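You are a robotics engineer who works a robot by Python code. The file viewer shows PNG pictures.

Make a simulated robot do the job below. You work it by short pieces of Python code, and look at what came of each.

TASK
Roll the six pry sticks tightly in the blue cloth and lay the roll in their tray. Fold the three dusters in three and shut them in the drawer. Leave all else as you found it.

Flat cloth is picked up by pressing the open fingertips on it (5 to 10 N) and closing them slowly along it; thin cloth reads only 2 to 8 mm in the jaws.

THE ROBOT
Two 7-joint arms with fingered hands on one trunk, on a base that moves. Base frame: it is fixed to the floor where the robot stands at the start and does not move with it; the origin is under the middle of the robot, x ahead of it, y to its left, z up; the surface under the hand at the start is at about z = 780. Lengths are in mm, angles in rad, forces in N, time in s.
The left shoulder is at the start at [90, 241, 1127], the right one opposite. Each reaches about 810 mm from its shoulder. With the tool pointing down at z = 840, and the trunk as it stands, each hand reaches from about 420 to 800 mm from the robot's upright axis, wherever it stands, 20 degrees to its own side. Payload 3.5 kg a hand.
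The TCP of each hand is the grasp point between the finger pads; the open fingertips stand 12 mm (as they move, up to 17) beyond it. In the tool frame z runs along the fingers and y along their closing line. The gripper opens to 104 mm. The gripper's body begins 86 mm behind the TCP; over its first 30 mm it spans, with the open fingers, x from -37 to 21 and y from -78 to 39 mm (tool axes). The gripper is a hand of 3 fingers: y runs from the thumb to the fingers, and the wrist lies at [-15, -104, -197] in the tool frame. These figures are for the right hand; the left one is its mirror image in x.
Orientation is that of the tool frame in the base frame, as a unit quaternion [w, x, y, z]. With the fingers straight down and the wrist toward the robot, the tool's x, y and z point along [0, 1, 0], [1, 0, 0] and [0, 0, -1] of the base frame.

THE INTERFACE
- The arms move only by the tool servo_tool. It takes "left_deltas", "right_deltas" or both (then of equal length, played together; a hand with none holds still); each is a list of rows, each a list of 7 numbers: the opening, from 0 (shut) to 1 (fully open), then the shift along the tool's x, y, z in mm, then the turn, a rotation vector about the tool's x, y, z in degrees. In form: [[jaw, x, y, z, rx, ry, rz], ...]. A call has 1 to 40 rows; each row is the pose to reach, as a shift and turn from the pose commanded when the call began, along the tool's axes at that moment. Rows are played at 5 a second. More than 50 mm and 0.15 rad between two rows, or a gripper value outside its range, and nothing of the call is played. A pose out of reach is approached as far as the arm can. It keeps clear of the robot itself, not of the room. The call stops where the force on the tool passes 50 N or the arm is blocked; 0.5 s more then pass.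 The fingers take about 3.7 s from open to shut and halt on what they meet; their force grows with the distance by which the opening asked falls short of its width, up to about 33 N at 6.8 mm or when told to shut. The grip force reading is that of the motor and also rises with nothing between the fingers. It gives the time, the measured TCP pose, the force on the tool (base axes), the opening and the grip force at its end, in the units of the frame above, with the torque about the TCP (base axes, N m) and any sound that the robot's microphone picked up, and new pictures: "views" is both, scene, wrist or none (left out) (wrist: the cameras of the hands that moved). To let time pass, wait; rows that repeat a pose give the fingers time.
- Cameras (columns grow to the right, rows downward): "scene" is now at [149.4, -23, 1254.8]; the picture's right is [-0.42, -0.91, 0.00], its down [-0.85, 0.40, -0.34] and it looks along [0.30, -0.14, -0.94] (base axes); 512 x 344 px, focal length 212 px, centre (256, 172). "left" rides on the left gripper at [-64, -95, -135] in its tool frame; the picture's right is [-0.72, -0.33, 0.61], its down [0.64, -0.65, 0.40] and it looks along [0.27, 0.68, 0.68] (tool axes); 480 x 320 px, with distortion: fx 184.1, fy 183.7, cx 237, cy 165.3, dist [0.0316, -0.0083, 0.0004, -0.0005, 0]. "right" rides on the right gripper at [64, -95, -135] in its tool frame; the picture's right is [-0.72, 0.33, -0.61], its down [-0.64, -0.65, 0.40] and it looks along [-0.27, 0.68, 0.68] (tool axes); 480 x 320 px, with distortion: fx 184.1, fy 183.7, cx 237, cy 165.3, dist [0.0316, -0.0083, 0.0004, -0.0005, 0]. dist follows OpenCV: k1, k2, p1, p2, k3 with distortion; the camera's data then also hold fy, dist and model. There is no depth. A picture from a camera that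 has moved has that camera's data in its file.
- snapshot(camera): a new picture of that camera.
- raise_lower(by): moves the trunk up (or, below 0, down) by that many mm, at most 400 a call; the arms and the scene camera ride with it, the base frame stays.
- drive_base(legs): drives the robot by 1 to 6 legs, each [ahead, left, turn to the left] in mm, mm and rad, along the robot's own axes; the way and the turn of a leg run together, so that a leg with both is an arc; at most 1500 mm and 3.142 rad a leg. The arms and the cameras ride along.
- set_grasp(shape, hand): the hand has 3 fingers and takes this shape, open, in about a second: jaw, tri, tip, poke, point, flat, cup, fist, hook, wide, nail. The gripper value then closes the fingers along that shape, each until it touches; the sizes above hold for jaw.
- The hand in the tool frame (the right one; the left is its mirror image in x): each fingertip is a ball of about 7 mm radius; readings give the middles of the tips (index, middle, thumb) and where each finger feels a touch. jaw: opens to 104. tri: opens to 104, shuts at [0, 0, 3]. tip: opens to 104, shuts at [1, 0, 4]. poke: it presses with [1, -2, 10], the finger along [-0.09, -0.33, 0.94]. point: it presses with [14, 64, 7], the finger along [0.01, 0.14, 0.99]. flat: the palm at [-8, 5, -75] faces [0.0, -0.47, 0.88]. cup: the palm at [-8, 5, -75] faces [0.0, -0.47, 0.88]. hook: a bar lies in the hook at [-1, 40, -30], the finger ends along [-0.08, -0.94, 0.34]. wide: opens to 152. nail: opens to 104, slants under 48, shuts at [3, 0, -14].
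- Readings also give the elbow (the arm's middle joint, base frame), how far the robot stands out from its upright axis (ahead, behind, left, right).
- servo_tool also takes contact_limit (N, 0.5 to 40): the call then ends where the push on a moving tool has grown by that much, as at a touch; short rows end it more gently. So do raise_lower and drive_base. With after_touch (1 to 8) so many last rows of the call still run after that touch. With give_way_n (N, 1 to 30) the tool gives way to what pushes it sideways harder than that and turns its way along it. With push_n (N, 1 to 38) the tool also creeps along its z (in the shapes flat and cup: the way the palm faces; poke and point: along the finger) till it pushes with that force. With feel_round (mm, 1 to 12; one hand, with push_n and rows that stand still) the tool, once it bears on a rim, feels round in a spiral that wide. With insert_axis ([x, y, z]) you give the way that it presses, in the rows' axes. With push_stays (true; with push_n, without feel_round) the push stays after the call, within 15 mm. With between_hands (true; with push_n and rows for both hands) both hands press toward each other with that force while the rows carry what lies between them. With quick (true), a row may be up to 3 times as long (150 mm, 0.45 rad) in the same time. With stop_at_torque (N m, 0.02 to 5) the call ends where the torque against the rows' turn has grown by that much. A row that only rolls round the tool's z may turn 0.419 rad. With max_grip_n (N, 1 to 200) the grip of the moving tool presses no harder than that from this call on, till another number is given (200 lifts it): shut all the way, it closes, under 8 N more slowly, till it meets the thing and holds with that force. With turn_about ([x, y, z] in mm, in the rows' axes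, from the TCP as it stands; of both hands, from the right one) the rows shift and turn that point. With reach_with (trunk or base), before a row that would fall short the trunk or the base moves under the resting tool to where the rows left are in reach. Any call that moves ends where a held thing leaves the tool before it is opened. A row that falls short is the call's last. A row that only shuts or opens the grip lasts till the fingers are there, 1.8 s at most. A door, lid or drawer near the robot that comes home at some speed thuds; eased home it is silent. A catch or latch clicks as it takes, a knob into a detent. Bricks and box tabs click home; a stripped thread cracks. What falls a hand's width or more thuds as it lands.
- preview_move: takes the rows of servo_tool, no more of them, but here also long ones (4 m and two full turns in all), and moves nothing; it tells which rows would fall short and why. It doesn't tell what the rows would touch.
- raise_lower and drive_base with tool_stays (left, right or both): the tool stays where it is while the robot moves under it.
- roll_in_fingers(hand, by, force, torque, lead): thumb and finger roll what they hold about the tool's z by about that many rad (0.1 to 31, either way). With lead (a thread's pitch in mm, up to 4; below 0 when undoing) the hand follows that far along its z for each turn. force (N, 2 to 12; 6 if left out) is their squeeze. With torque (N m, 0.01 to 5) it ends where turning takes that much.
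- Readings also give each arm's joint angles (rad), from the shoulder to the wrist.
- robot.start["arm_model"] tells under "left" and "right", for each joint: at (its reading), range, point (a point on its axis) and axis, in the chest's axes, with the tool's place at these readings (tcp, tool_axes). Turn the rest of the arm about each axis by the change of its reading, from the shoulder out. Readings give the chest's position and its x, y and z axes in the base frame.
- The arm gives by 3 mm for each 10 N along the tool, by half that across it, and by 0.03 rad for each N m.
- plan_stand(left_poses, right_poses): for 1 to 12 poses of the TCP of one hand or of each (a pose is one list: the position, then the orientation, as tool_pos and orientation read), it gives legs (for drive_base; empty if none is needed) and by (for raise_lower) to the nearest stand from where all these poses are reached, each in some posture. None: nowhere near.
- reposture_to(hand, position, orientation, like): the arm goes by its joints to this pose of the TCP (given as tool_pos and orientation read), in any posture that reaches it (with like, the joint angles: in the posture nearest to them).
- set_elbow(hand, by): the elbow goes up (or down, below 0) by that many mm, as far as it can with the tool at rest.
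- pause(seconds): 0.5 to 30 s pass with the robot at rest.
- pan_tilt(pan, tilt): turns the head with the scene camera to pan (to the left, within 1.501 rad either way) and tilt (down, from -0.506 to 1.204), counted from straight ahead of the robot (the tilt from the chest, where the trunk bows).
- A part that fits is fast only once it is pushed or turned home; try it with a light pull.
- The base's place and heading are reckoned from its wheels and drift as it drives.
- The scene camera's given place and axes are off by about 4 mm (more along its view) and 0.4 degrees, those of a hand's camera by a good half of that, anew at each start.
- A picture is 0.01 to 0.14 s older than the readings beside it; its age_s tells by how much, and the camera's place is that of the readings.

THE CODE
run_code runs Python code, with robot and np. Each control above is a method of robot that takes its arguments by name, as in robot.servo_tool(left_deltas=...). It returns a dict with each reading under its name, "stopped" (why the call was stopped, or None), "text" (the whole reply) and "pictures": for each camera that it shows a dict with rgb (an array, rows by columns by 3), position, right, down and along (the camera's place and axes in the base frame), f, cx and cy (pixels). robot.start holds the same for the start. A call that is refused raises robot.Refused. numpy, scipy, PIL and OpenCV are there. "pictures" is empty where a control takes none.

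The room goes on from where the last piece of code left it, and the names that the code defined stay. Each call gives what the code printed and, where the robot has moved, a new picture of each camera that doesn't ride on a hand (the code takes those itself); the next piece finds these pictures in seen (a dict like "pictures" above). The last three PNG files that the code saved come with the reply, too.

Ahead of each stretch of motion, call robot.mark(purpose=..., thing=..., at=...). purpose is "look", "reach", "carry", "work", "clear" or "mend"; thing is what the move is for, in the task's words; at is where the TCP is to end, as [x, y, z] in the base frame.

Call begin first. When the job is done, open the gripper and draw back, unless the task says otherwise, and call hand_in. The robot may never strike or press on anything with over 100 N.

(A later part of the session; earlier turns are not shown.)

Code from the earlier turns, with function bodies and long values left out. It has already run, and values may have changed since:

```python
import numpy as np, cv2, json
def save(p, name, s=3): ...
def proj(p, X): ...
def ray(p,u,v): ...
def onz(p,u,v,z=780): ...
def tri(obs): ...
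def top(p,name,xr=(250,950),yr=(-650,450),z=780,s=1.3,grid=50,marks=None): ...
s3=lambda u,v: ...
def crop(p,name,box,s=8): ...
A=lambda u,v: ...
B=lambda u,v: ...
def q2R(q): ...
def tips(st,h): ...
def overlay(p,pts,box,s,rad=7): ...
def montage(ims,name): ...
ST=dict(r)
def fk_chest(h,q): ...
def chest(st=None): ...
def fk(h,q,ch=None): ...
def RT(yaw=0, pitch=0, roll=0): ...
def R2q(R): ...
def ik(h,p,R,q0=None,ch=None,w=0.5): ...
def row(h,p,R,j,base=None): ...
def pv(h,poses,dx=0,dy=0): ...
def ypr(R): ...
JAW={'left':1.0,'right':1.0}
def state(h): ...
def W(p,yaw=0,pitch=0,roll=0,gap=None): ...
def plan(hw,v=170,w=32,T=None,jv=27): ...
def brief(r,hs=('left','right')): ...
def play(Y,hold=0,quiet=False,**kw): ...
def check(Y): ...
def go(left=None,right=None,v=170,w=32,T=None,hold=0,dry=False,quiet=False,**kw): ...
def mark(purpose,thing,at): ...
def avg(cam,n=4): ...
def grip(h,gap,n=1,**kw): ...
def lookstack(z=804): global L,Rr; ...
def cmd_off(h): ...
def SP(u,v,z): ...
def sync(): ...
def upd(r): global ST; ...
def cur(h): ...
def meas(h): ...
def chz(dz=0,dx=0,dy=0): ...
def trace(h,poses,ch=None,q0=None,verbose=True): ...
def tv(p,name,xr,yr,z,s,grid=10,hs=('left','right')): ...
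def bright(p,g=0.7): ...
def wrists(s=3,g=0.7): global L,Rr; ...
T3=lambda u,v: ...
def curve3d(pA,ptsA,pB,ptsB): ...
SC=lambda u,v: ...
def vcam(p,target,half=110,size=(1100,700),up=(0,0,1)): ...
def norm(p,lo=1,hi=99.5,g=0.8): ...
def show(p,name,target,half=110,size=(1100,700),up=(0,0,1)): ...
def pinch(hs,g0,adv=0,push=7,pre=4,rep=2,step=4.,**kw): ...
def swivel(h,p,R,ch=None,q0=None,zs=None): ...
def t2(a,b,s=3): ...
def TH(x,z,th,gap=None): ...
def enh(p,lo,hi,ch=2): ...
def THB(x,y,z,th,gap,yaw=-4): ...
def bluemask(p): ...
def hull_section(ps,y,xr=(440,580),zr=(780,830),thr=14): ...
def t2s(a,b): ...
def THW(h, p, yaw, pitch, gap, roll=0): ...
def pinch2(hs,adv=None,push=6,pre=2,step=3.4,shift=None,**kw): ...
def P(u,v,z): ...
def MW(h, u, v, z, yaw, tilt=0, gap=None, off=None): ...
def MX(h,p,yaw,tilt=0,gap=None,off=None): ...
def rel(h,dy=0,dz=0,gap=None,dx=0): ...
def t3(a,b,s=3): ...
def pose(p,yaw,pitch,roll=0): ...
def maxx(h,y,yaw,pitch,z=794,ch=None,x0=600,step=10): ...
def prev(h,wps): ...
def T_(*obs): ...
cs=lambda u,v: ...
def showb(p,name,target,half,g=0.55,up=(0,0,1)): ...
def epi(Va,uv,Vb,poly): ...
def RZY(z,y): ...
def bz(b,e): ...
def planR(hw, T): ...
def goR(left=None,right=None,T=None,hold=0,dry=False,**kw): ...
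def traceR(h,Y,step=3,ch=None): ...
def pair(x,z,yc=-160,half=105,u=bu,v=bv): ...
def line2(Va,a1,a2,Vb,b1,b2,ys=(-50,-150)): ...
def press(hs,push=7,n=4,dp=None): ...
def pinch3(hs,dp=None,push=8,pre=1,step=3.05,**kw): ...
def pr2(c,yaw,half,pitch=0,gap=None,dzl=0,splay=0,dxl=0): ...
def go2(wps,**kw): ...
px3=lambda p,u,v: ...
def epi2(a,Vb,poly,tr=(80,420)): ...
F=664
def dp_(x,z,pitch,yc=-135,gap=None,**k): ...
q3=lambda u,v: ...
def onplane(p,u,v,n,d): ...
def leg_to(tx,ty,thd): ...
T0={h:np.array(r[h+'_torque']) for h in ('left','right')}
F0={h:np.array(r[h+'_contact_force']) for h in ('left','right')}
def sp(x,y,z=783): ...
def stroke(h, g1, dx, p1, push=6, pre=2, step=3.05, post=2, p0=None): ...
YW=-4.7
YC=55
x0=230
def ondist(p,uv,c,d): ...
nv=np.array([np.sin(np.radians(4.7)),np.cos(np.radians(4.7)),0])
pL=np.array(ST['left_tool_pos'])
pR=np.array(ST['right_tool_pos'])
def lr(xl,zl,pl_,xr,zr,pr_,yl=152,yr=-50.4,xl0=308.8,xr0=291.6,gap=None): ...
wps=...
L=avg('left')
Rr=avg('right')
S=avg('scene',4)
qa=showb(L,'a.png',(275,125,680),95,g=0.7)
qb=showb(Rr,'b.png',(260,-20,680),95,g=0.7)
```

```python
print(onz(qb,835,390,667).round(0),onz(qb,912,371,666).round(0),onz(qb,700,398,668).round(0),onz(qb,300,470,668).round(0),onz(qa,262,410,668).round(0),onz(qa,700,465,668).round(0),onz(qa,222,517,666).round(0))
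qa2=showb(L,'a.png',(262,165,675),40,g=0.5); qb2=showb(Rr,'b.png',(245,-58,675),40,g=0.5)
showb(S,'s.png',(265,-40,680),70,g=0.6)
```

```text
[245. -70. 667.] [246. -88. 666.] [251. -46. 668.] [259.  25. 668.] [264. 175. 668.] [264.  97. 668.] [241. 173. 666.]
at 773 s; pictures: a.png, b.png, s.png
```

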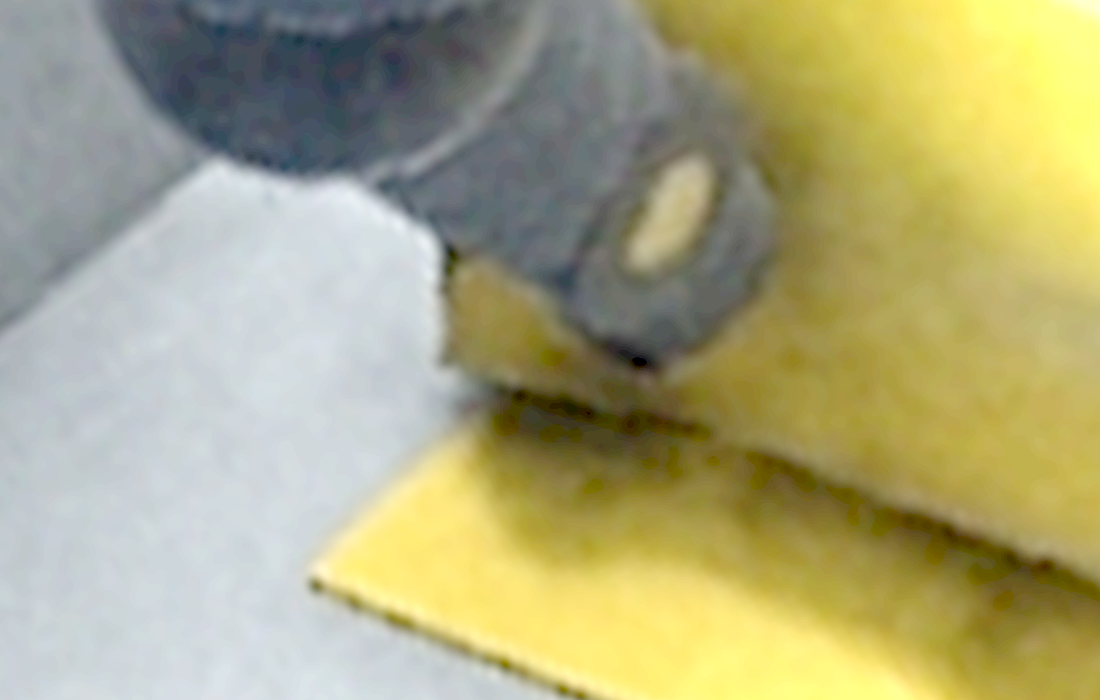

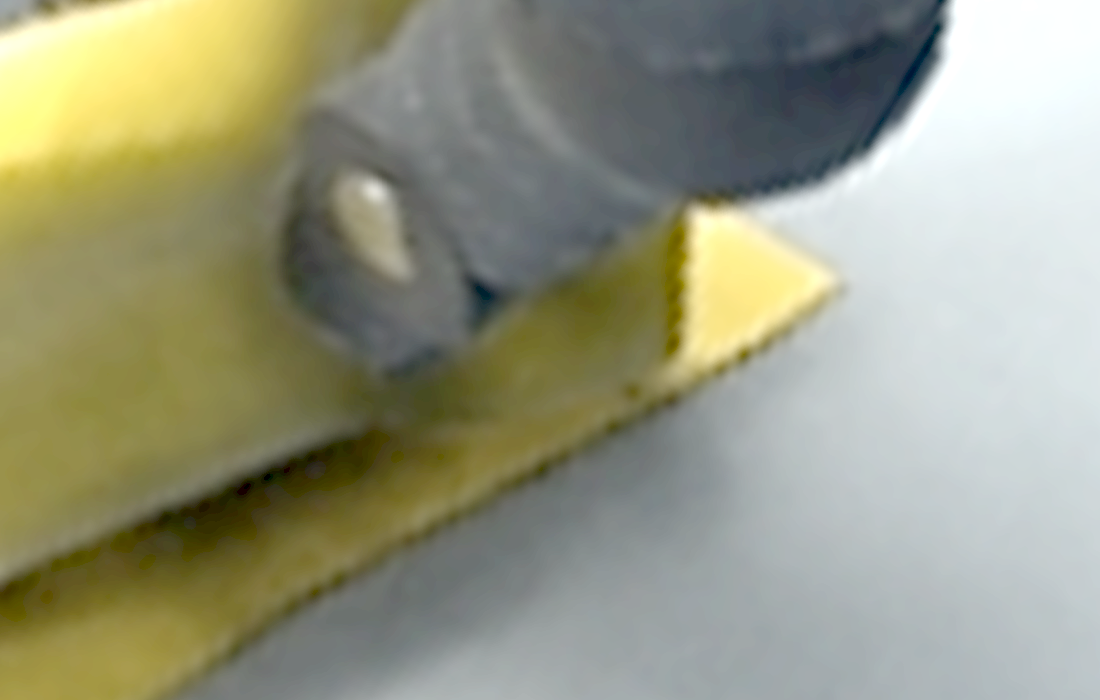

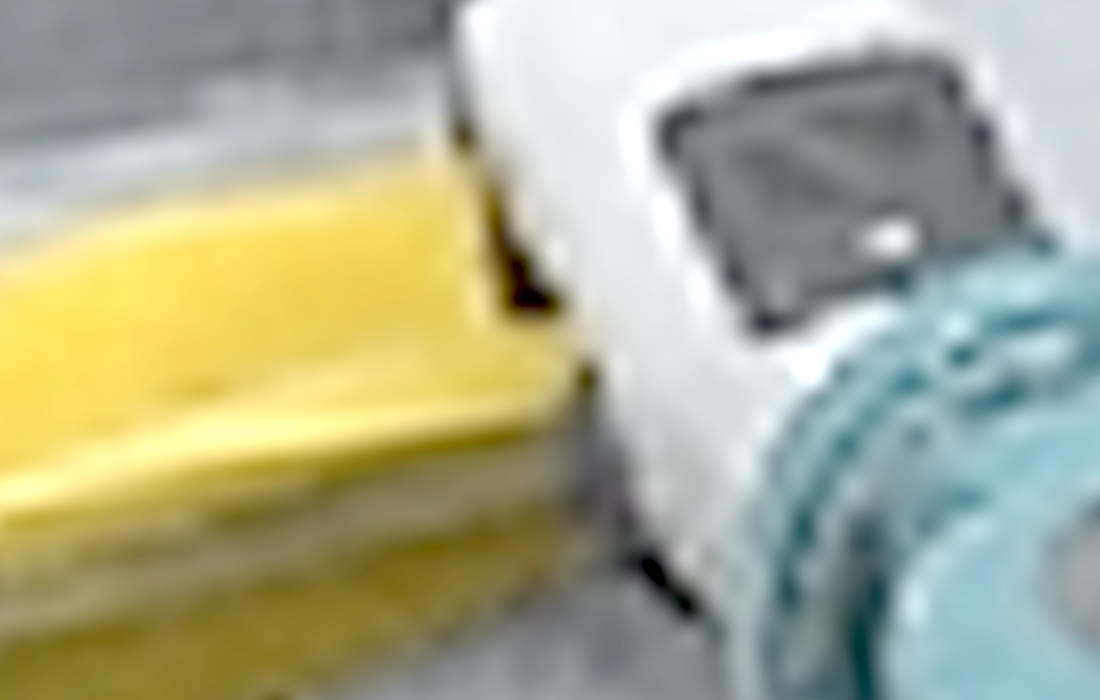

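```python
JAW['left']=1.5/104; JAW['right']=0.6/104
k=dict(yl=155.7,yr=-46.6,xl0=267.8,xr0=250.1)
wps=[lr(266,22,13,248,23,13,gap=11,**k),lr(260,23,11,242,24,11,gap=20,**k),lr(246,31,8,229,32,8,gap=22,**k),lr(237,46,8,221,47,8,gap=24,**k),lr(240,90,10,224,90,10,gap=30,**k)]
mark('clear','yellow duster',wps[-1][0])
r=go2(wps,T=[0.5,0.4,0.5,0.5,0.7])
L=avg('left'); Rr=avg('right'); S=avg('scene',4)
qa=showb(L,'a.png',(275,125,672),95,g=0.7); qb=showb(Rr,'b.png',(260,-20,672),95,g=0.7); top(S,'s.png',(150,400),(-120,240),672,3,20)
```

```text
t 776.5 stopped: None
  left [240.5, 157.7, 753.7] [-4.5  9.7 -0.3] F [-0.5, -0.6, -0.4] gap 27.9 grip 0.2 elb [133.0, 456.0, 993.1]
  right [223.6, -44.9, 754.2] [-4.7 10.1  0.1] F [0.6, 0.0, -0.2] gap 29.4 grip 0.2 elb [17.0, -320.0, 943.0]
  + left joints allow a turn about the tool's z of [1.396, -0.698]
  + right joints allow a turn about the tool's z of [0.698, -1.396]
at 776 s; pictures: scene, a.png, b.png, s.png
```

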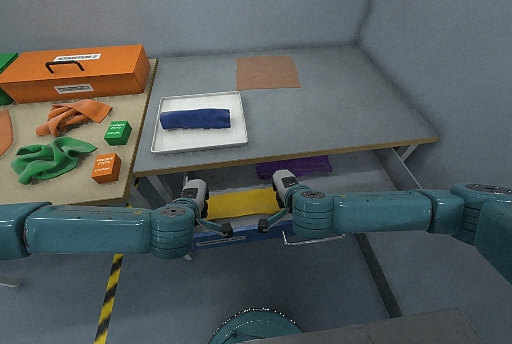

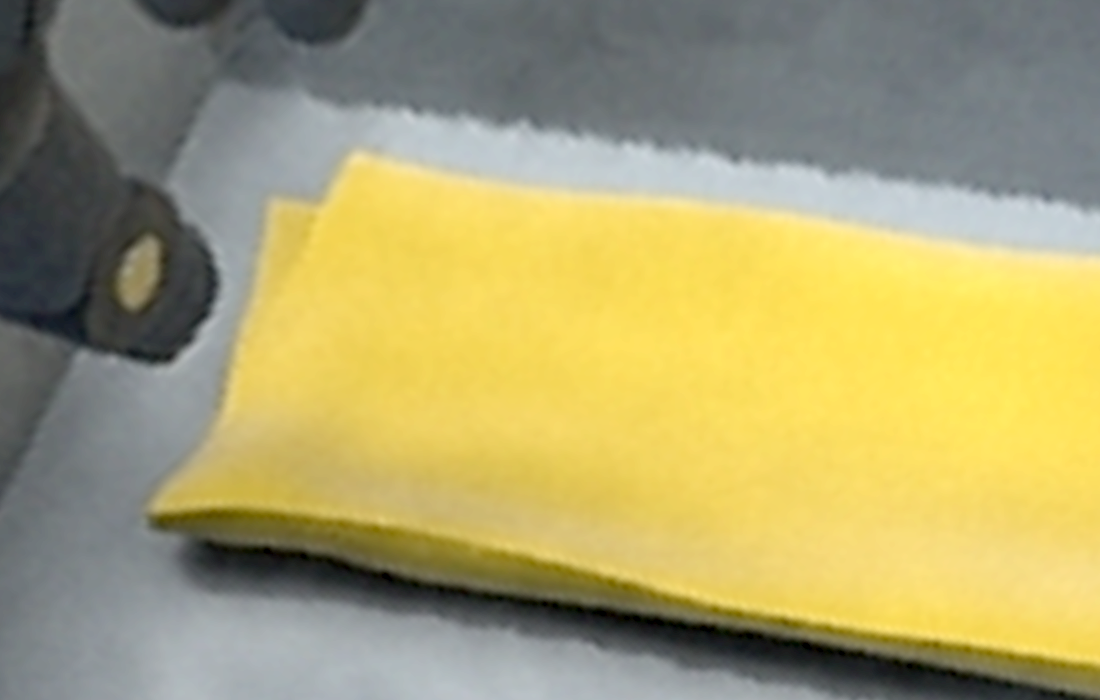

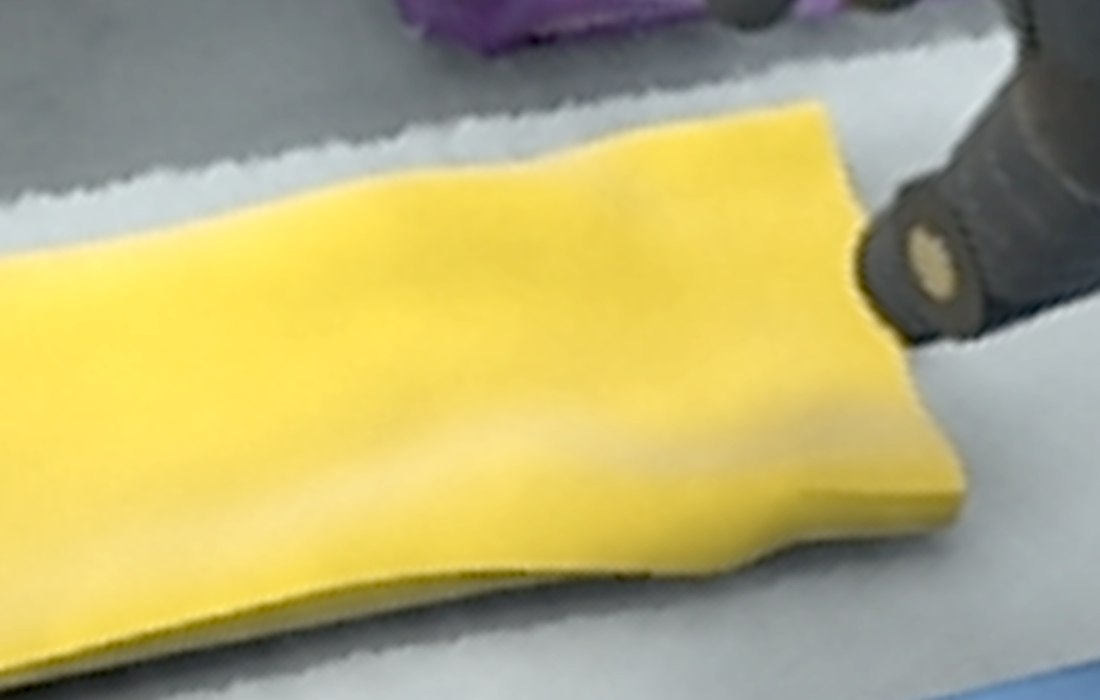

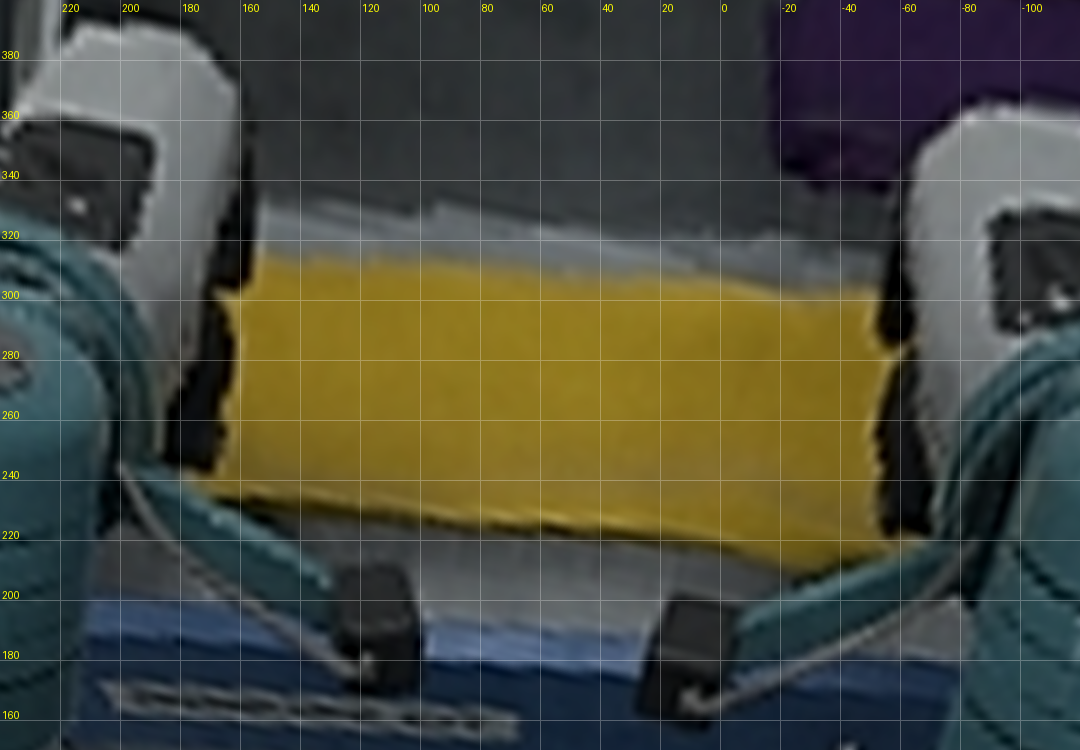

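```python
wps=[pr2((250,56,820),-4.7,102,8,gap=36),pr2((335,55,872),-5.5,104,3,gap=44),pr2((372,52,878),-6.5,104,1,gap=46)]
_=trace('left',[w[0] for w in wps]); _=trace('right',[w[1] for w in wps])
mark('clear','yellow duster',wps[-1][0])
r=go2(wps,v=150)
lg=leg_to(14,-84,-5.5); print(lg)
mark('reach','brown duster',(610,-35,878))
r=upd(robot.drive_base(legs=[lg])); brief(r); print(r['robot x, y, heading'])
L=avg('left'); Rr=avg('right'); S=avg('scene',4)
top(L,'a.png',(630,990),(-330,40),782.5,3,20); top(Rr,'b.png',(630,990),(-330,40),782.5,3,20)
```

```text
l [258 158 820  -5   8   0] err 0.0 margin 0.30 j4 elb [ 147.  461. 1030.] q4 2.22 q6 -1.58
   l [345 159 872  -6   3   0] err 0.0 margin 0.60 j4 elb [ 161.  455. 1070.] q4 1.92 q6 -1.41
   l [384 155 878  -6   1   0] err 0.0 margin 0.68 j6 elb [ 168.  440. 1077.] q4 1.72 q6 -1.32
   r [242 -46 820  -5   8   0] err 0.0 margin 0.26 j4 elb [  43. -320.  971.] q4 2.25 q6 -1.63
   r [325 -49 872  -6   3   0] err 0.0 margin 0.43 j6 elb [  85. -297. 1007.] q4 1.94 q6 -1.58
   r [360 -51 878  -6   1   0] err 0.0 margin 0.47 j6 elb [  98. -282. 1017.] q4 1.76 q6 -1.54
t 778.8 stopped: None
  left [383.7, 154.4, 878.7] [-6.6  1.2  0.2] F [-0.6, -0.3, -0.7] gap 43.8 grip 0.0 elb [170.0, 440.0, 1081.0]
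  right [360.3, -51.3, 878.0] [-6.6  0.6  0.2] F [0.4, 0.3, 0.5] gap 44.7 grip 0.0 elb [99.0, -283.0, 1019.0]
  + left joints allow a turn about the tool's z of [2.094, -1.92]
  + right joints allow a turn about the tool's z of [1.92, -2.269]
[249.39134156781876, -168.4881355448382, -0.01899310885968812]
t 781.2 stopped: None
  left [612.8, -43.9, 878.8] [-7.7  1.2  0.2] F [-0.4, -0.2, -0.2] gap 43.8 grip 0.1 elb [404.0, 245.0, 1081.0]
  right [585.7, -249.2, 877.6] [-7.5  0.6  0.2] F [0.2, -0.1, -0.7] gap 44.7 grip 0.1 elb [320.0, -476.0, 1019.0]
[4.1, -84.6, -0.093]
at 781 s; pictures: scene, a.png, b.png
```

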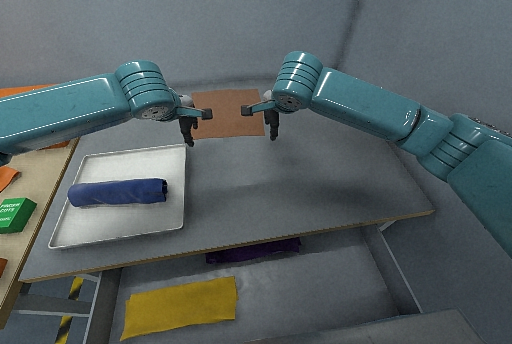

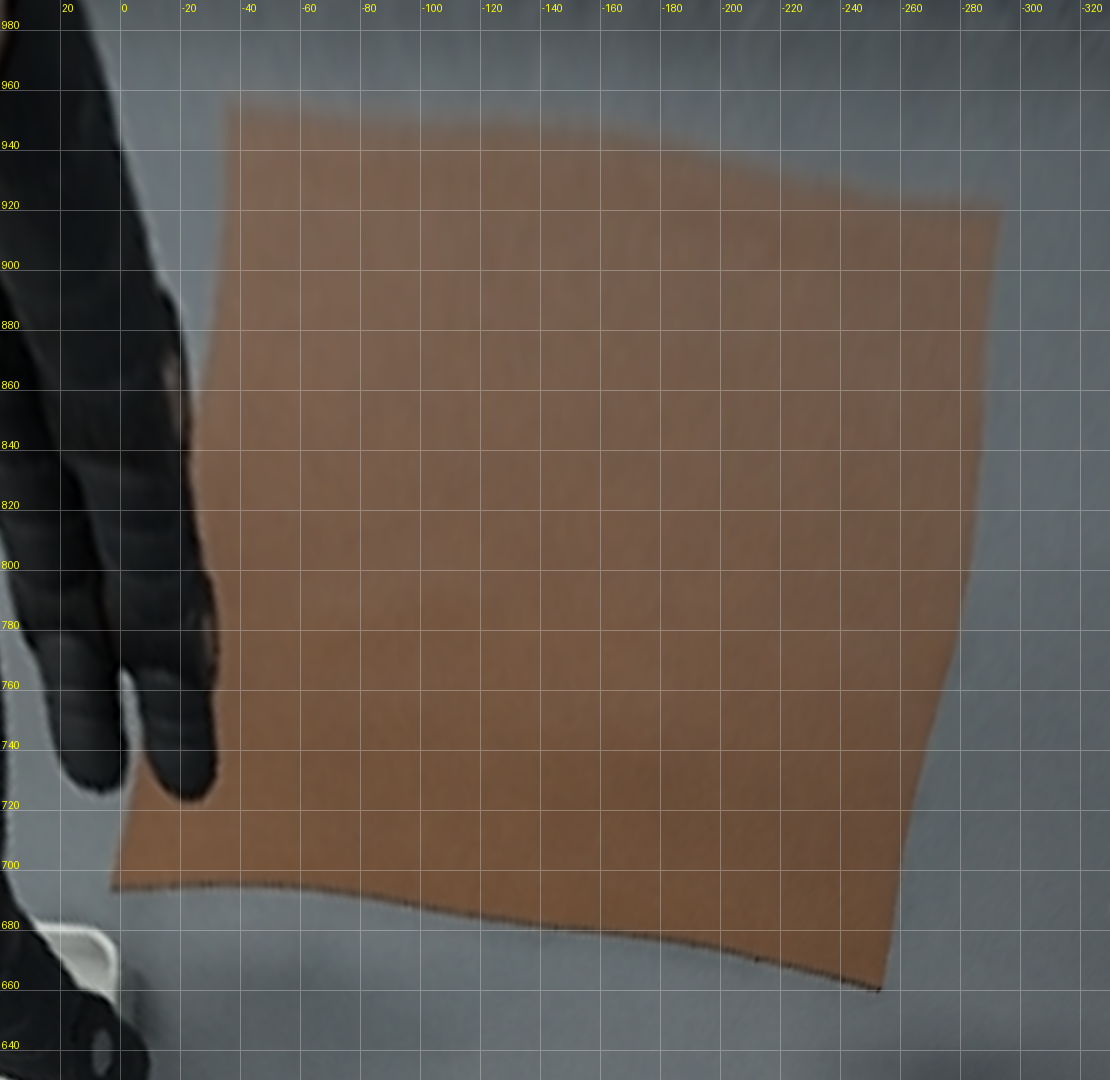

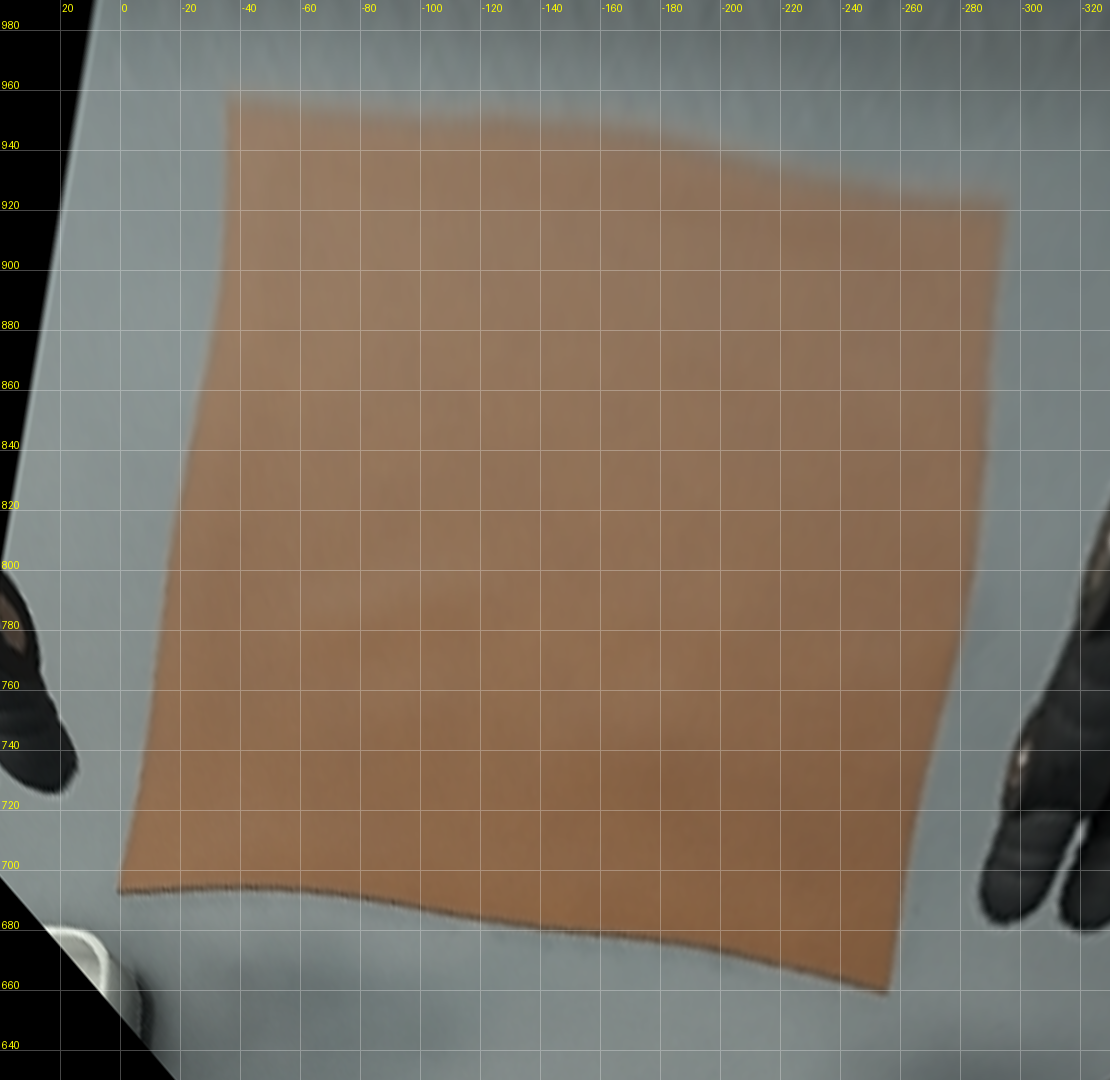

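```python
yw=-8.0; u8=np.array([np.cos(np.radians(yw)),np.sin(np.radians(yw))])
eL=np.array([694.5,-28]); eR=np.array([665,-232])
def cand(s,z=787,p=0):
    pl=eL+s*u8; pr=eR+s*u8
    wl=[W((*(pl+[-45,4]),835),yw,0.5,0,gap=44),W((*(pl+[-3,0]),806),yw,p,0),W((*pl,z),yw,p,0)]
    wr=[W((*(pr+[-45,4]),835),yw,0.5,0,gap=44),W((*(pr+[-3,0]),806),yw,p,0),W((*pr,z),yw,p,0)]
    return wl,wr
for s in (80,77,74,71,68):
    wl,wr=cand(s); print(s); _=trace('left',wl[-1:]); _=trace('right',wr[-1:]); Y=go(left=wl,right=wr,v=[170,110,40],dry=True)
S=avg('scene',4); top(S,'s.png',(150,400),(-320,240),670,2,20)
```

```text
80
   l [774 -39 787  -8   0   0] err 6.0 margin 0.16 j4 elb [ 404.   66. 1051.] q4 0.20 q6 -0.73
   r [ 744 -243  787   -8    0    0] err 4.1 margin 0.16 j4 elb [ 366. -287. 1051.] q4 0.20 q6 -0.79
10 rows left hand would fall short: row 8, 9, 10 (row 8: the arm is stretched; short by 7.0 mm and 0.0 rad; the last pose is in reach with the trunk moved by -100.0 mm; with reach_with the robot looks for a place from which the rows are in reach)
right hand would fall short: row 9, 10 (row 9: the arm is stretched; short by 7.0 mm and 0.0 rad; the last pose is in reach with the trunk moved by -100.0 mm; with reach_with the robot looks for a place from which the rows are in reach)
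left fingertips at the last pose, as now bent (base frame): [[802.0, -50.0, 783.0], [805.0, -32.0, 783.0], [744.0, -35.0, 784.0]]
right fingertips at the last pose, as now bent (base frame): [[774.0, -242.0, 784.0], [772.0, -259.0, 784.0], [713.0, -239.0, 784.0]]
77
   l [771 -39 787  -8   0   0] err 3.5 margin 0.16 j4 elb [ 404.   66. 1051.] q4 0.20 q6 -0.73
   r [ 741 -243  787   -8    0    0] err 1.7 margin 0.17 j4 elb [ 366. -287. 1051.] q4 0.20 q6 -0.80
10 rows left hand would fall short: row 9, 10 (row 9: the arm is stretched; short by 7.0 mm and 0.0 rad; the last pose is in reach with the trunk moved by -100.0 mm; with reach_with the robot looks for a place from which the rows are in reach)
left fingertips at the last pose, as now bent (base frame): [[799.0, -50.0, 783.0], [802.0, -32.0, 783.0], [741.0, -35.0, 784.0]]
right fingertips at the last pose, as now bent (base frame): [[771.0, -241.0, 784.0], [769.0, -258.0, 784.0], [710.0, -239.0, 785.0]]
74
   l [768 -38 787  -8   0   0] err 1.0 margin 0.17 j4 elb [ 404.   66. 1051.] q4 0.20 q6 -0.74
   r [ 738 -242  787   -8    0    0] err 0.0 margin 0.28 j4 elb [ 365. -301. 1044.] q4 0.31 q6 -0.84
10 rows every row is in reach
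left fingertips at the last pose, as now bent (base frame): [[796.0, -49.0, 783.0], [799.0, -32.0, 783.0], [738.0, -34.0, 784.0]]
right fingertips at the last pose, as now bent (base frame): [[768.0, -241.0, 784.0], [766.0, -258.0, 784.0], [707.0, -238.0, 784.0]]
71
   l [765 -38 787  -8   0   0] err 0.0 margin 0.32 j4 elb [ 408.   88. 1046.] q4 0.36 q6 -0.77
   r [ 735 -242  787   -8    0    0] err 0.0 margin 0.34 j2 elb [ 365. -315. 1037.] q4 0.42 q6 -0.88
10 rows every row is in reach
left fingertips at the last pose, as now bent (base frame): [[793.0, -49.0, 783.0], [796.0, -31.0, 783.0], [735.0, -34.0, 784.0]]
right fingertips at the last pose, as now bent (base frame): [[765.0, -240.0, 784.0], [763.0, -257.0, 784.0], [704.0, -238.0, 784.0]]
68
   l [762 -37 787  -8   0   0] err 0.0 margin 0.42 j4 elb [ 410.  101. 1044.] q4 0.45 q6 -0.79
   r [ 732 -241  787   -8    0    0] err 0.0 margin 0.37 j2 elb [ 364. -325. 1032.] q4 0.50 q6 -0.91
10 rows every row is in reach
left fingertips at the last pose, as now bent (base frame): [[790.0, -49.0, 783.0], [793.0, -31.0, 783.0], [732.0, -33.0, 784.0]]
right fingertips at the last pose, as now bent (base frame): [[762.0, -240.0, 784.0], [760.0, -257.0, 784.0], [702.0, -238.0, 785.0]]
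at 781 s; pictures: scene, s.png
```

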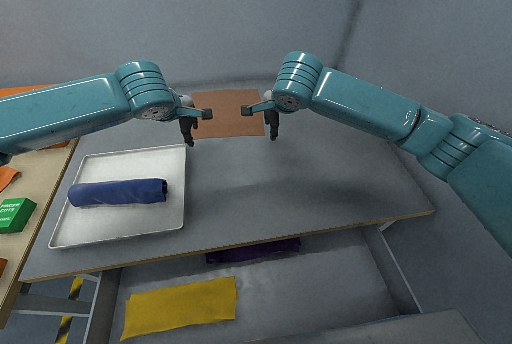

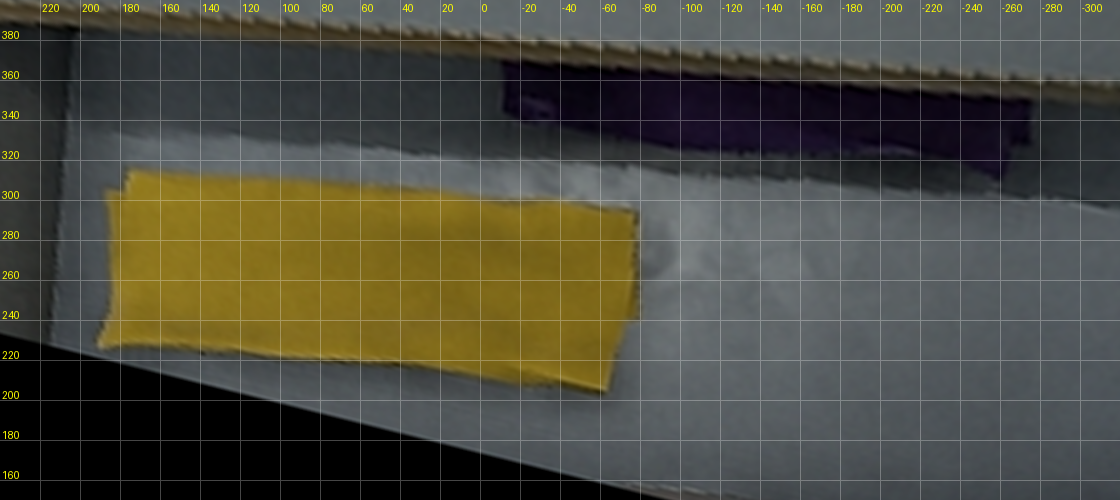

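```python
ax,ay,hd=ST['robot x, y, heading']; fw=np.array([np.cos(hd),np.sin(hd),0]); lf=np.array([-fw[1],fw[0],0]); up=np.array([0,0,1.])
def Pq(d,l,z): return np.array([ax,ay,0])+d*fw+l*lf+z*up
def Rfrom(zv,yv):
    zv=zv/np.linalg.norm(zv); yv=yv-zv*(yv@zv); yv/=np.linalg.norm(yv); return np.c_[np.cross(yv,zv),yv,zv]
for name,Rf in [('down-left',Rfrom(lf-0.6*up,-up*0+fw)),('left,ydown',Rfrom(lf-0.3*up,-up)),('back',Rfrom(lf-0.8*fw-0.5*up,-up))]:
  for d in (170,140,125,110,100,90,80,70,55):
    rows=[row('right',Pq(450,-150,780),Rfrom(lf*0.5-up+0.3*fw,fw),0),row('right',Pq(300,-30,703),Rf,0),row('right',Pq(200,0,703),Rf,0),row('right',Pq(d,0,703),Rf,0)]
    t=robot.preview_move(right_deltas=[[float(v) for v in x] for x in rows])['text'].split('\n')[0]
    print(name,d,t[:170])
```

```text
down-left 170 right hand would fall short: row 3, 4 (row 3: the arm would meet the robot's body; short by 19.0 mm and 0.0 rad; the last pose is in reach with the trunk moved by 50.0 mm
down-left 140 right hand would fall short: row 3, 4 (row 3: the arm would meet the robot's body; short by 19.0 mm and 0.0 rad; no clear posture reaches the last pose from here; it does
down-left 125 right hand would fall short: row 3, 4 (row 3: the arm would meet the robot's body; short by 19.0 mm and 0.0 rad; no clear posture reaches the last pose from here; it does
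down-left 110 right hand would fall short: row 3, 4 (row 3: the arm would meet the robot's body; short by 19.0 mm and 0.0 rad; no clear posture reaches the last pose from here; it does
down-left 100 right hand would fall short: row 3, 4 (row 3: the arm would meet the robot's body; short by 19.0 mm and 0.0 rad; no clear posture reaches the last pose from here; it does
down-left 90 right hand would fall short: row 3, 4 (row 3: the arm would meet the robot's body; short by 19.0 mm and 0.0 rad; no clear posture reaches the last pose from here; it does
down-left 80 right hand would fall short: row 3, 4 (row 3: the arm would meet the robot's body; short by 19.0 mm and 0.0 rad; no clear posture reaches the last pose from here; it does
down-left 70 right hand would fall short: row 3, 4 (row 3: the arm would meet the robot's body; short by 19.0 mm and 0.0 rad; no clear posture reaches the last pose from here; it does
down-left 55 right hand would fall short: row 3, 4 (row 3: the arm would meet the robot's body; short by 19.0 mm and 0.0 rad; no clear posture reaches the last pose from here; it does
left,ydown 170 every row is in reach
left,ydown 140 every row is in reach
left,ydown 125 right hand would fall short: row 4 (row 4: the arm would meet the robot's body; short by 4.0 mm and 0.0 rad; the last pose is in reach with the trunk moved by 50.0 mm; wi
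left,ydown 110 right hand would fall short: row 4 (row 4: the arm would meet the robot's body; short by 20.0 mm and 0.0 rad; no clear posture reaches the last pose from here; it does wi
left,ydown 100 right hand would fall short: row 4 (row 4: the arm would meet the robot's body; short by 29.0 mm and 0.0 rad; no clear posture reaches the last pose from here; it does wi
left,ydown 90 right hand would fall short: row 4 (row 4: the arm would meet the robot's body; short by 40.0 mm and 0.0 rad; no clear posture reaches the last pose from here; it does wi
left,ydown 80 right hand would fall short: row 4 (row 4: the arm would meet the robot's body; short by 49.0 mm and 0.0 rad; no clear posture reaches the last pose from here; it does wi
left,ydown 70 right hand would fall short: row 4 (row 4: the arm would meet the robot's body; short by 58.0 mm and 0.0 rad; no clear posture reaches the last pose from here; it does wi
left,ydown 55 right hand would fall short: row 4 (row 4: the arm would meet the robot's body; short by 74.0 mm and 0.0 rad; no clear posture reaches the last pose from here; it does wi
back 170 every row is in reach
back 140 every row is in reach
back 125 every row is in reach
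back 110 right hand would fall short: row 4 (row 4: the arm would meet the robot's body; short by 6.0 mm and 0.0 rad; no clear posture reaches the last pose from here; it does wit
back 100 right hand would fall short: row 4 (row 4: the arm would meet the robot's body; short by 17.0 mm and 0.0 rad; no clear posture reaches the last pose from here; it does wi
back 90 right hand would fall short: row 4 (row 4: the arm would meet the robot's body; short by 26.0 mm and 0.0 rad; no clear posture reaches the last pose from here; it does wi
back 80 right hand would fall short: row 4 (row 4: the arm would meet the robot's body; short by 36.0 mm and 0.0 rad; no clear posture reaches the last pose from here; it does wi
back 70 right hand would fall short: row 4 (row 4: the arm would meet the robot's body; short by 46.0 mm and 0.0 rad; no clear posture reaches the last pose from here; it does wi
back 55 right hand would fall short: row 4 (row 4: the arm would meet the robot's body; short by 60.0 mm and 0.0 rad; no clear posture reaches the last pose from here; it does wi
at 781 s; pictures: scene
```

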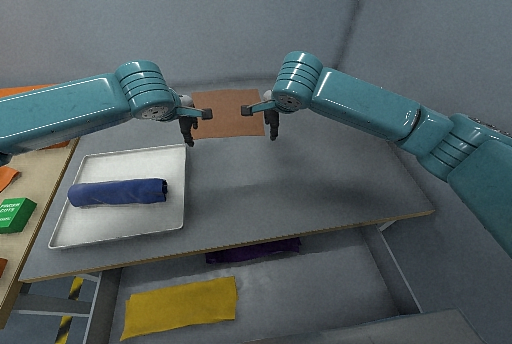

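```python
def stroke2(g1,dx,p1,push=6,pre=2,step=3.05,post=2,hs=('left','right')):
    seq={}; P0={}; Y0={}
    n=int(np.ceil(max(abs(g1-JAW[h]*104) for h in hs)/step))
    for h in hs:
        g0=JAW[h]*104; P,R=cur(h); y0,p0,_=ypr(R); P0[h]=P; Y0[h]=y0; pe=p1[h] if isinstance(p1,dict) else p1
        gs=[g0+np.sign(g1-g0)*max(0,min(abs(g1-g0),abs(g1-g0)-step*(n-1-i))) for i in range(n)]
        s=[(g0,0.,p0)]*pre+[(g,dx*(i+1)/n,p0+(pe-p0)*(i+1)/n) for i,g in enumerate(gs)]; seq[h]=s+[s[-1]]*post
    done=0; N=len(seq[hs[0]])
    for attempt in range(5):
        args={}
        for h in hs:
            Pc,Rc=cur(h); u=np.array([np.cos(np.radians(Y0[h])),np.sin(np.radians(Y0[h])),0]); rows=[]
            for g,d,p in seq[h][done:]:
                t=P0[h]+d*u; t[2]=Pc[2]; rows.append([float(v) for v in row(h,t,RT(Y0[h],p,0),max(g,0)/104.)])
            args[h+'_deltas']=rows
        r=upd(robot.servo_tool(**args,push_n=push)); brief(r,hs)
        if not r['stopped']:
            for h in hs: JAW[h]=max(g1,0)/104.
            break
        k=int(r['stopped'].split('row ')[1].split()[0].strip(':')); done=min(N-1,done+k)
        for h in hs: JAW[h]=seq[h][done-1][0]/104.
        if 'left the tool' not in r['stopped']: break
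    for h in hs:
        M=np.array(r[h+'_torque'])-T0[h]; Fz=(np.array(r[h+'_contact_force'])-F0[h])[2]
        print(h,'load at %.0f'%(-1000*(M@cur(h)[1][:,0])/max(Fz,1)),r[h+'_fingertips'])
    return r
s=69; pl=eL+s*u8; pr=eR+s*u8
wl=[W((*(pl+[-45,4]),835),yw,0,0,gap=70),W((*(pl+[-3,0]),806),yw,-0.6,0,gap=78),W((*pl,795),yw,-0.6,0)]
wr=[W((*(pr+[-45,4]),835),yw,0,0,gap=70),W((*(pr+[-3,0]),806),yw,-0.6,0,gap=78),W((*pr,795),yw,-0.6,0)]
_=trace('left',wl); _=trace('right',wr)
mark('reach','brown duster',wl[-1])
r=go(left=wl,right=wr,v=[170,110,40])
T0={h:np.array(r[h+'_torque']) for h in ('left','right')}; F0={h:np.array(r[h+'_contact_force']) for h in ('left','right')}
print(F0,r['left_fingertips'],r['right_fingertips'],r['chest position'])
if max(abs(F0[h][2]) for h in F0)<2.5:
    mark('work','brown duster',wl[-1])
    r=stroke2(46,-6,-1.2,push=5,pre=3,post=0)
L=avg('left'); Rr=avg('right'); top(L,'a.png',(630,990),(-330,40),782.5,3,20); top(Rr,'b.png',(630,990),(-330,40),782.5,3,20)
```

```text
l [718 -34 835  -8   0   0] err 0.0 margin 0.73 j2 elb [ 415.  187. 1064.] q4 1.09 q6 -1.02
   l [760 -38 806  -8  -1   0] err 0.0 margin 0.49 j2 elb [ 414.  114. 1053.] q4 0.55 q6 -0.85
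   l [763 -38 795  -8  -1   0] err 0.0 margin 0.39 j4 elb [ 411.   98. 1050.] q4 0.43 q6 -0.81
   r [ 688 -238  835   -8    0    0] err 0.0 margin 0.62 j2 elb [ 354. -399. 1025.] q4 1.10 q6 -1.22
   r [ 730 -242  806   -8   -1    0] err 0.0 margin 0.41 j2 elb [ 365. -337. 1037.] q4 0.59 q6 -0.99
   r [ 733 -242  795   -8   -1    0] err 0.0 margin 0.36 j2 elb [ 365. -323. 1038.] q4 0.48 q6 -0.93
t 784.2 stopped: None
  left [762.7, -37.0, 795.3] [-7.7 -0.6  0. ] F [-0.2, -0.3, -0.3] gap 80.4 grip 0.1 elb [411.0, 100.0, 1049.0]
  right [733.7, -241.9, 795.8] [-7.9 -0.3  0.1] F [0.4, 0.0, 0.4] gap 78.6 grip 0.2 elb [365.0, -326.0, 1035.0]
  + left joints allow a turn about the tool's z of [0.175, -0.175]
  + right joints allow a turn about the tool's z of [0.175, -0.349]
{'left': array([-0.2, -0.3, -0.3]), 'right': array([0.4, 0. , 0.4])} [[-6.5, 46.9, 4.2], [10.4, 46.2, 3.6], [-0.3, -47.6, 2.5]] [[6.0, 45.6, 3.3], [-11.3, 46.4, 3.4], [-0.3, -47.0, 2.8]] [78.6, -91.7, 1127.5]
t 787.5 stopped: None
  left [758.4, -37.4, 792.8] [-8.  -0.8  0.1] F [1.4, -1.4, 4.2] gap 49.8 grip 14.2 elb [412.0, 108.0, 1047.0]
  right [728.0, -241.1, 790.4] [-7.9 -1.3  0.1] F [1.1, 0.2, 1.7] gap 27.6 grip 6.6 elb [364.0, -327.0, 1032.0]
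  + left joints allow a turn about the tool's z of [0.175, -0.349]
  + right joints allow a turn about the tool's z of [0.175, -0.349]
left load at 52 [[-6.6, 34.2, 3.8], [10.8, 30.5, 3.5], [0.2, -31.4, 3.0]]
right load at 39 [[5.4, 16.2, 2.6], [-10.2, 18.4, 1.3], [1.8, -3.3, -2.8]]
at 788 s; pictures: scene, a.png, b.png
```

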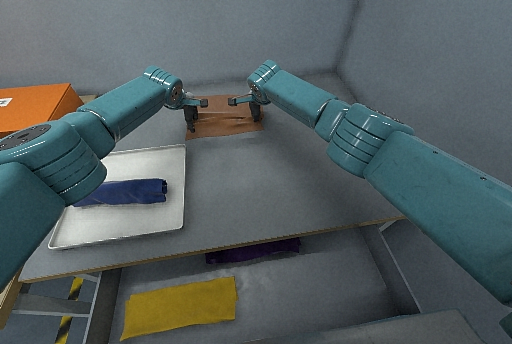

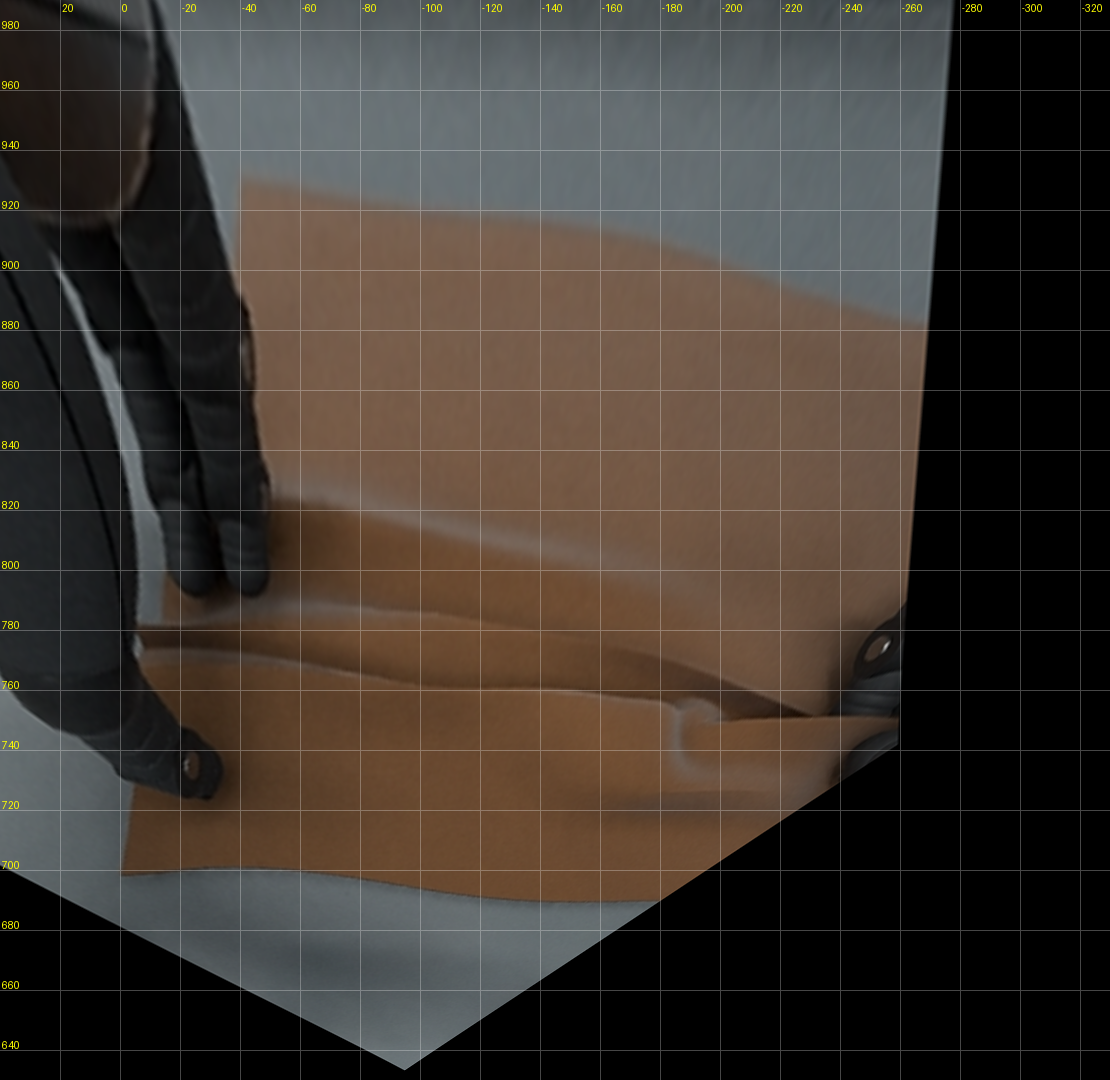

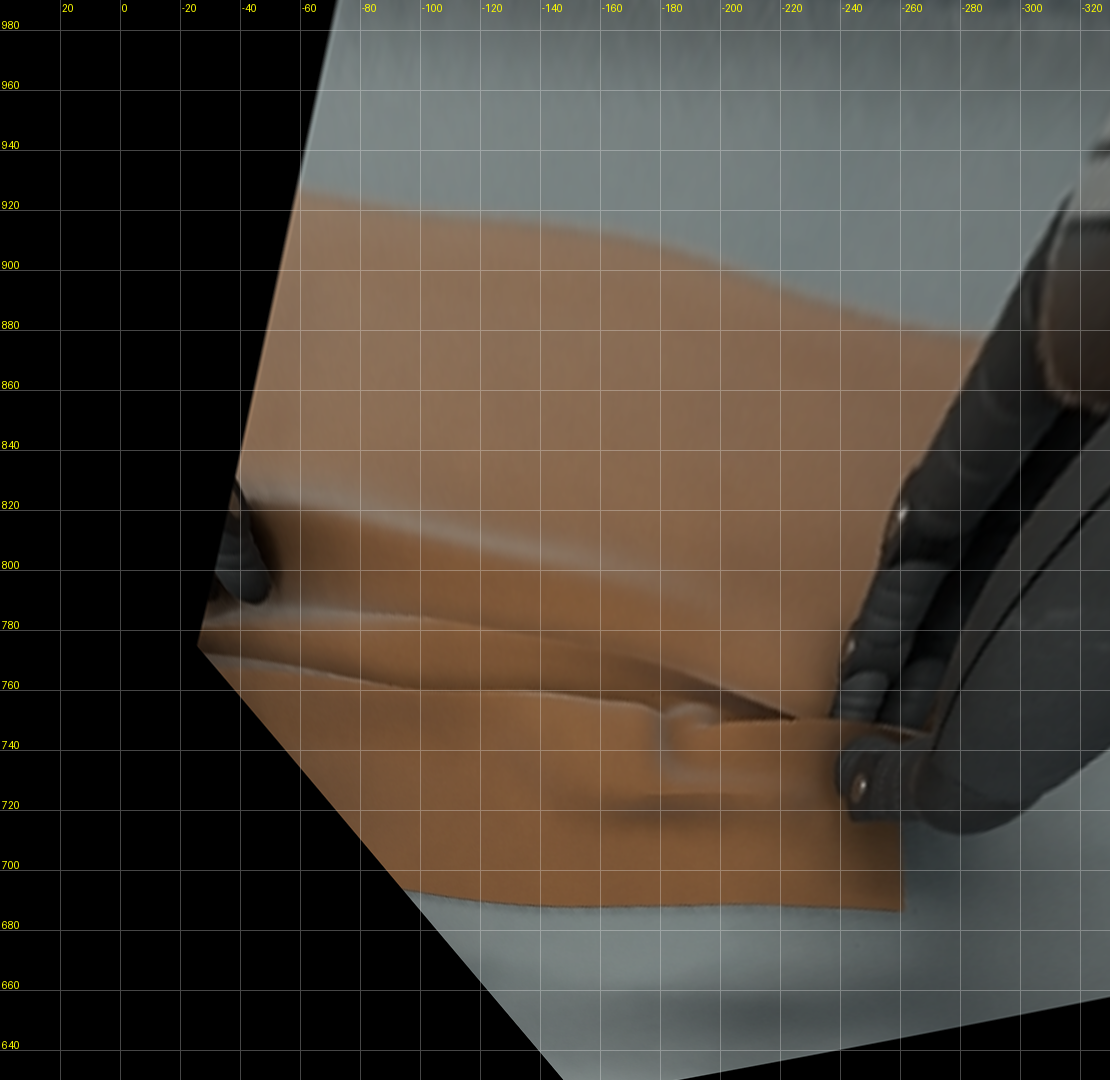

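```python
S=avg('scene',4)
qa=showb(L,'a.png',(765,-50,790),75,g=0.7); qb=showb(Rr,'b.png',(735,-230,790),75,g=0.7); qs=showb(S,'s.png',(755,-140,790),150,g=0.7)
print(r['text'][:1500]); print(JAW)
```

```text
time: 787.5
left_tool_pos: [758.4, -37.4, 792.8]
left_orientation: [-0.006, 0.755, 0.656, -0.004]
left_contact_force: [1.4, -1.4, 4.2]
left_torque: [0.02, -0.28, 0.0]
left_finger_gap: 49.8
left_grip_force: 14.2
left_shape: jaw
left_fingertips: [[-6.6, 34.2, 3.8], [10.8, 30.5, 3.5], [0.2, -31.4, 3.0]]
left_joint angles: [1.501, 0.061, -1.426, 0.504, 1.009, -0.829, 0.548]
left_elbow: [412.0, 108.0, 1047.0]
right_tool_pos: [728.0, -241.1, 790.4]
right_orientation: [-0.009, 0.754, 0.657, -0.007]
right_contact_force: [1.1, 0.2, 1.7]
right_torque: [-0.03, 0.04, 0.03]
right_finger_gap: 27.6
right_grip_force: 6.6
right_shape: jaw
right_fingertips: [[5.4, 16.2, 2.6], [-10.2, 18.4, 1.3], [1.8, -3.3, -2.8]]
right_joint angles: [1.424, -0.024, -1.152, 0.52, 0.658, -0.953, 0.679]
right_elbow: [364.0, -327.0, 1032.0]
left joints allow a turn about the tool's z of: [0.175, -0.349]
right joints allow a turn about the tool's z of: [0.175, -0.349]
trunk travel left (down, up): [-221.0, 533.0]
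robot x, y, heading: [4.5, -84.9, -0.093]
stands out: [810.0, 240.0, 300.0, 300.0]
chest position: [78.2, -92.0, 1127.5]
chest axes: [[0.9756, -0.0936, -0.1985], [0.0955, 0.9954, 0.0002], [0.1975, -0.0191, 0.9801]]
head pan, tilt: [-0.148, 0.949]
{'left': 0.4423076923076923, 'right': 0.4423076923076923}
at 789 s; pictures: a.png, b.png, s.png
```

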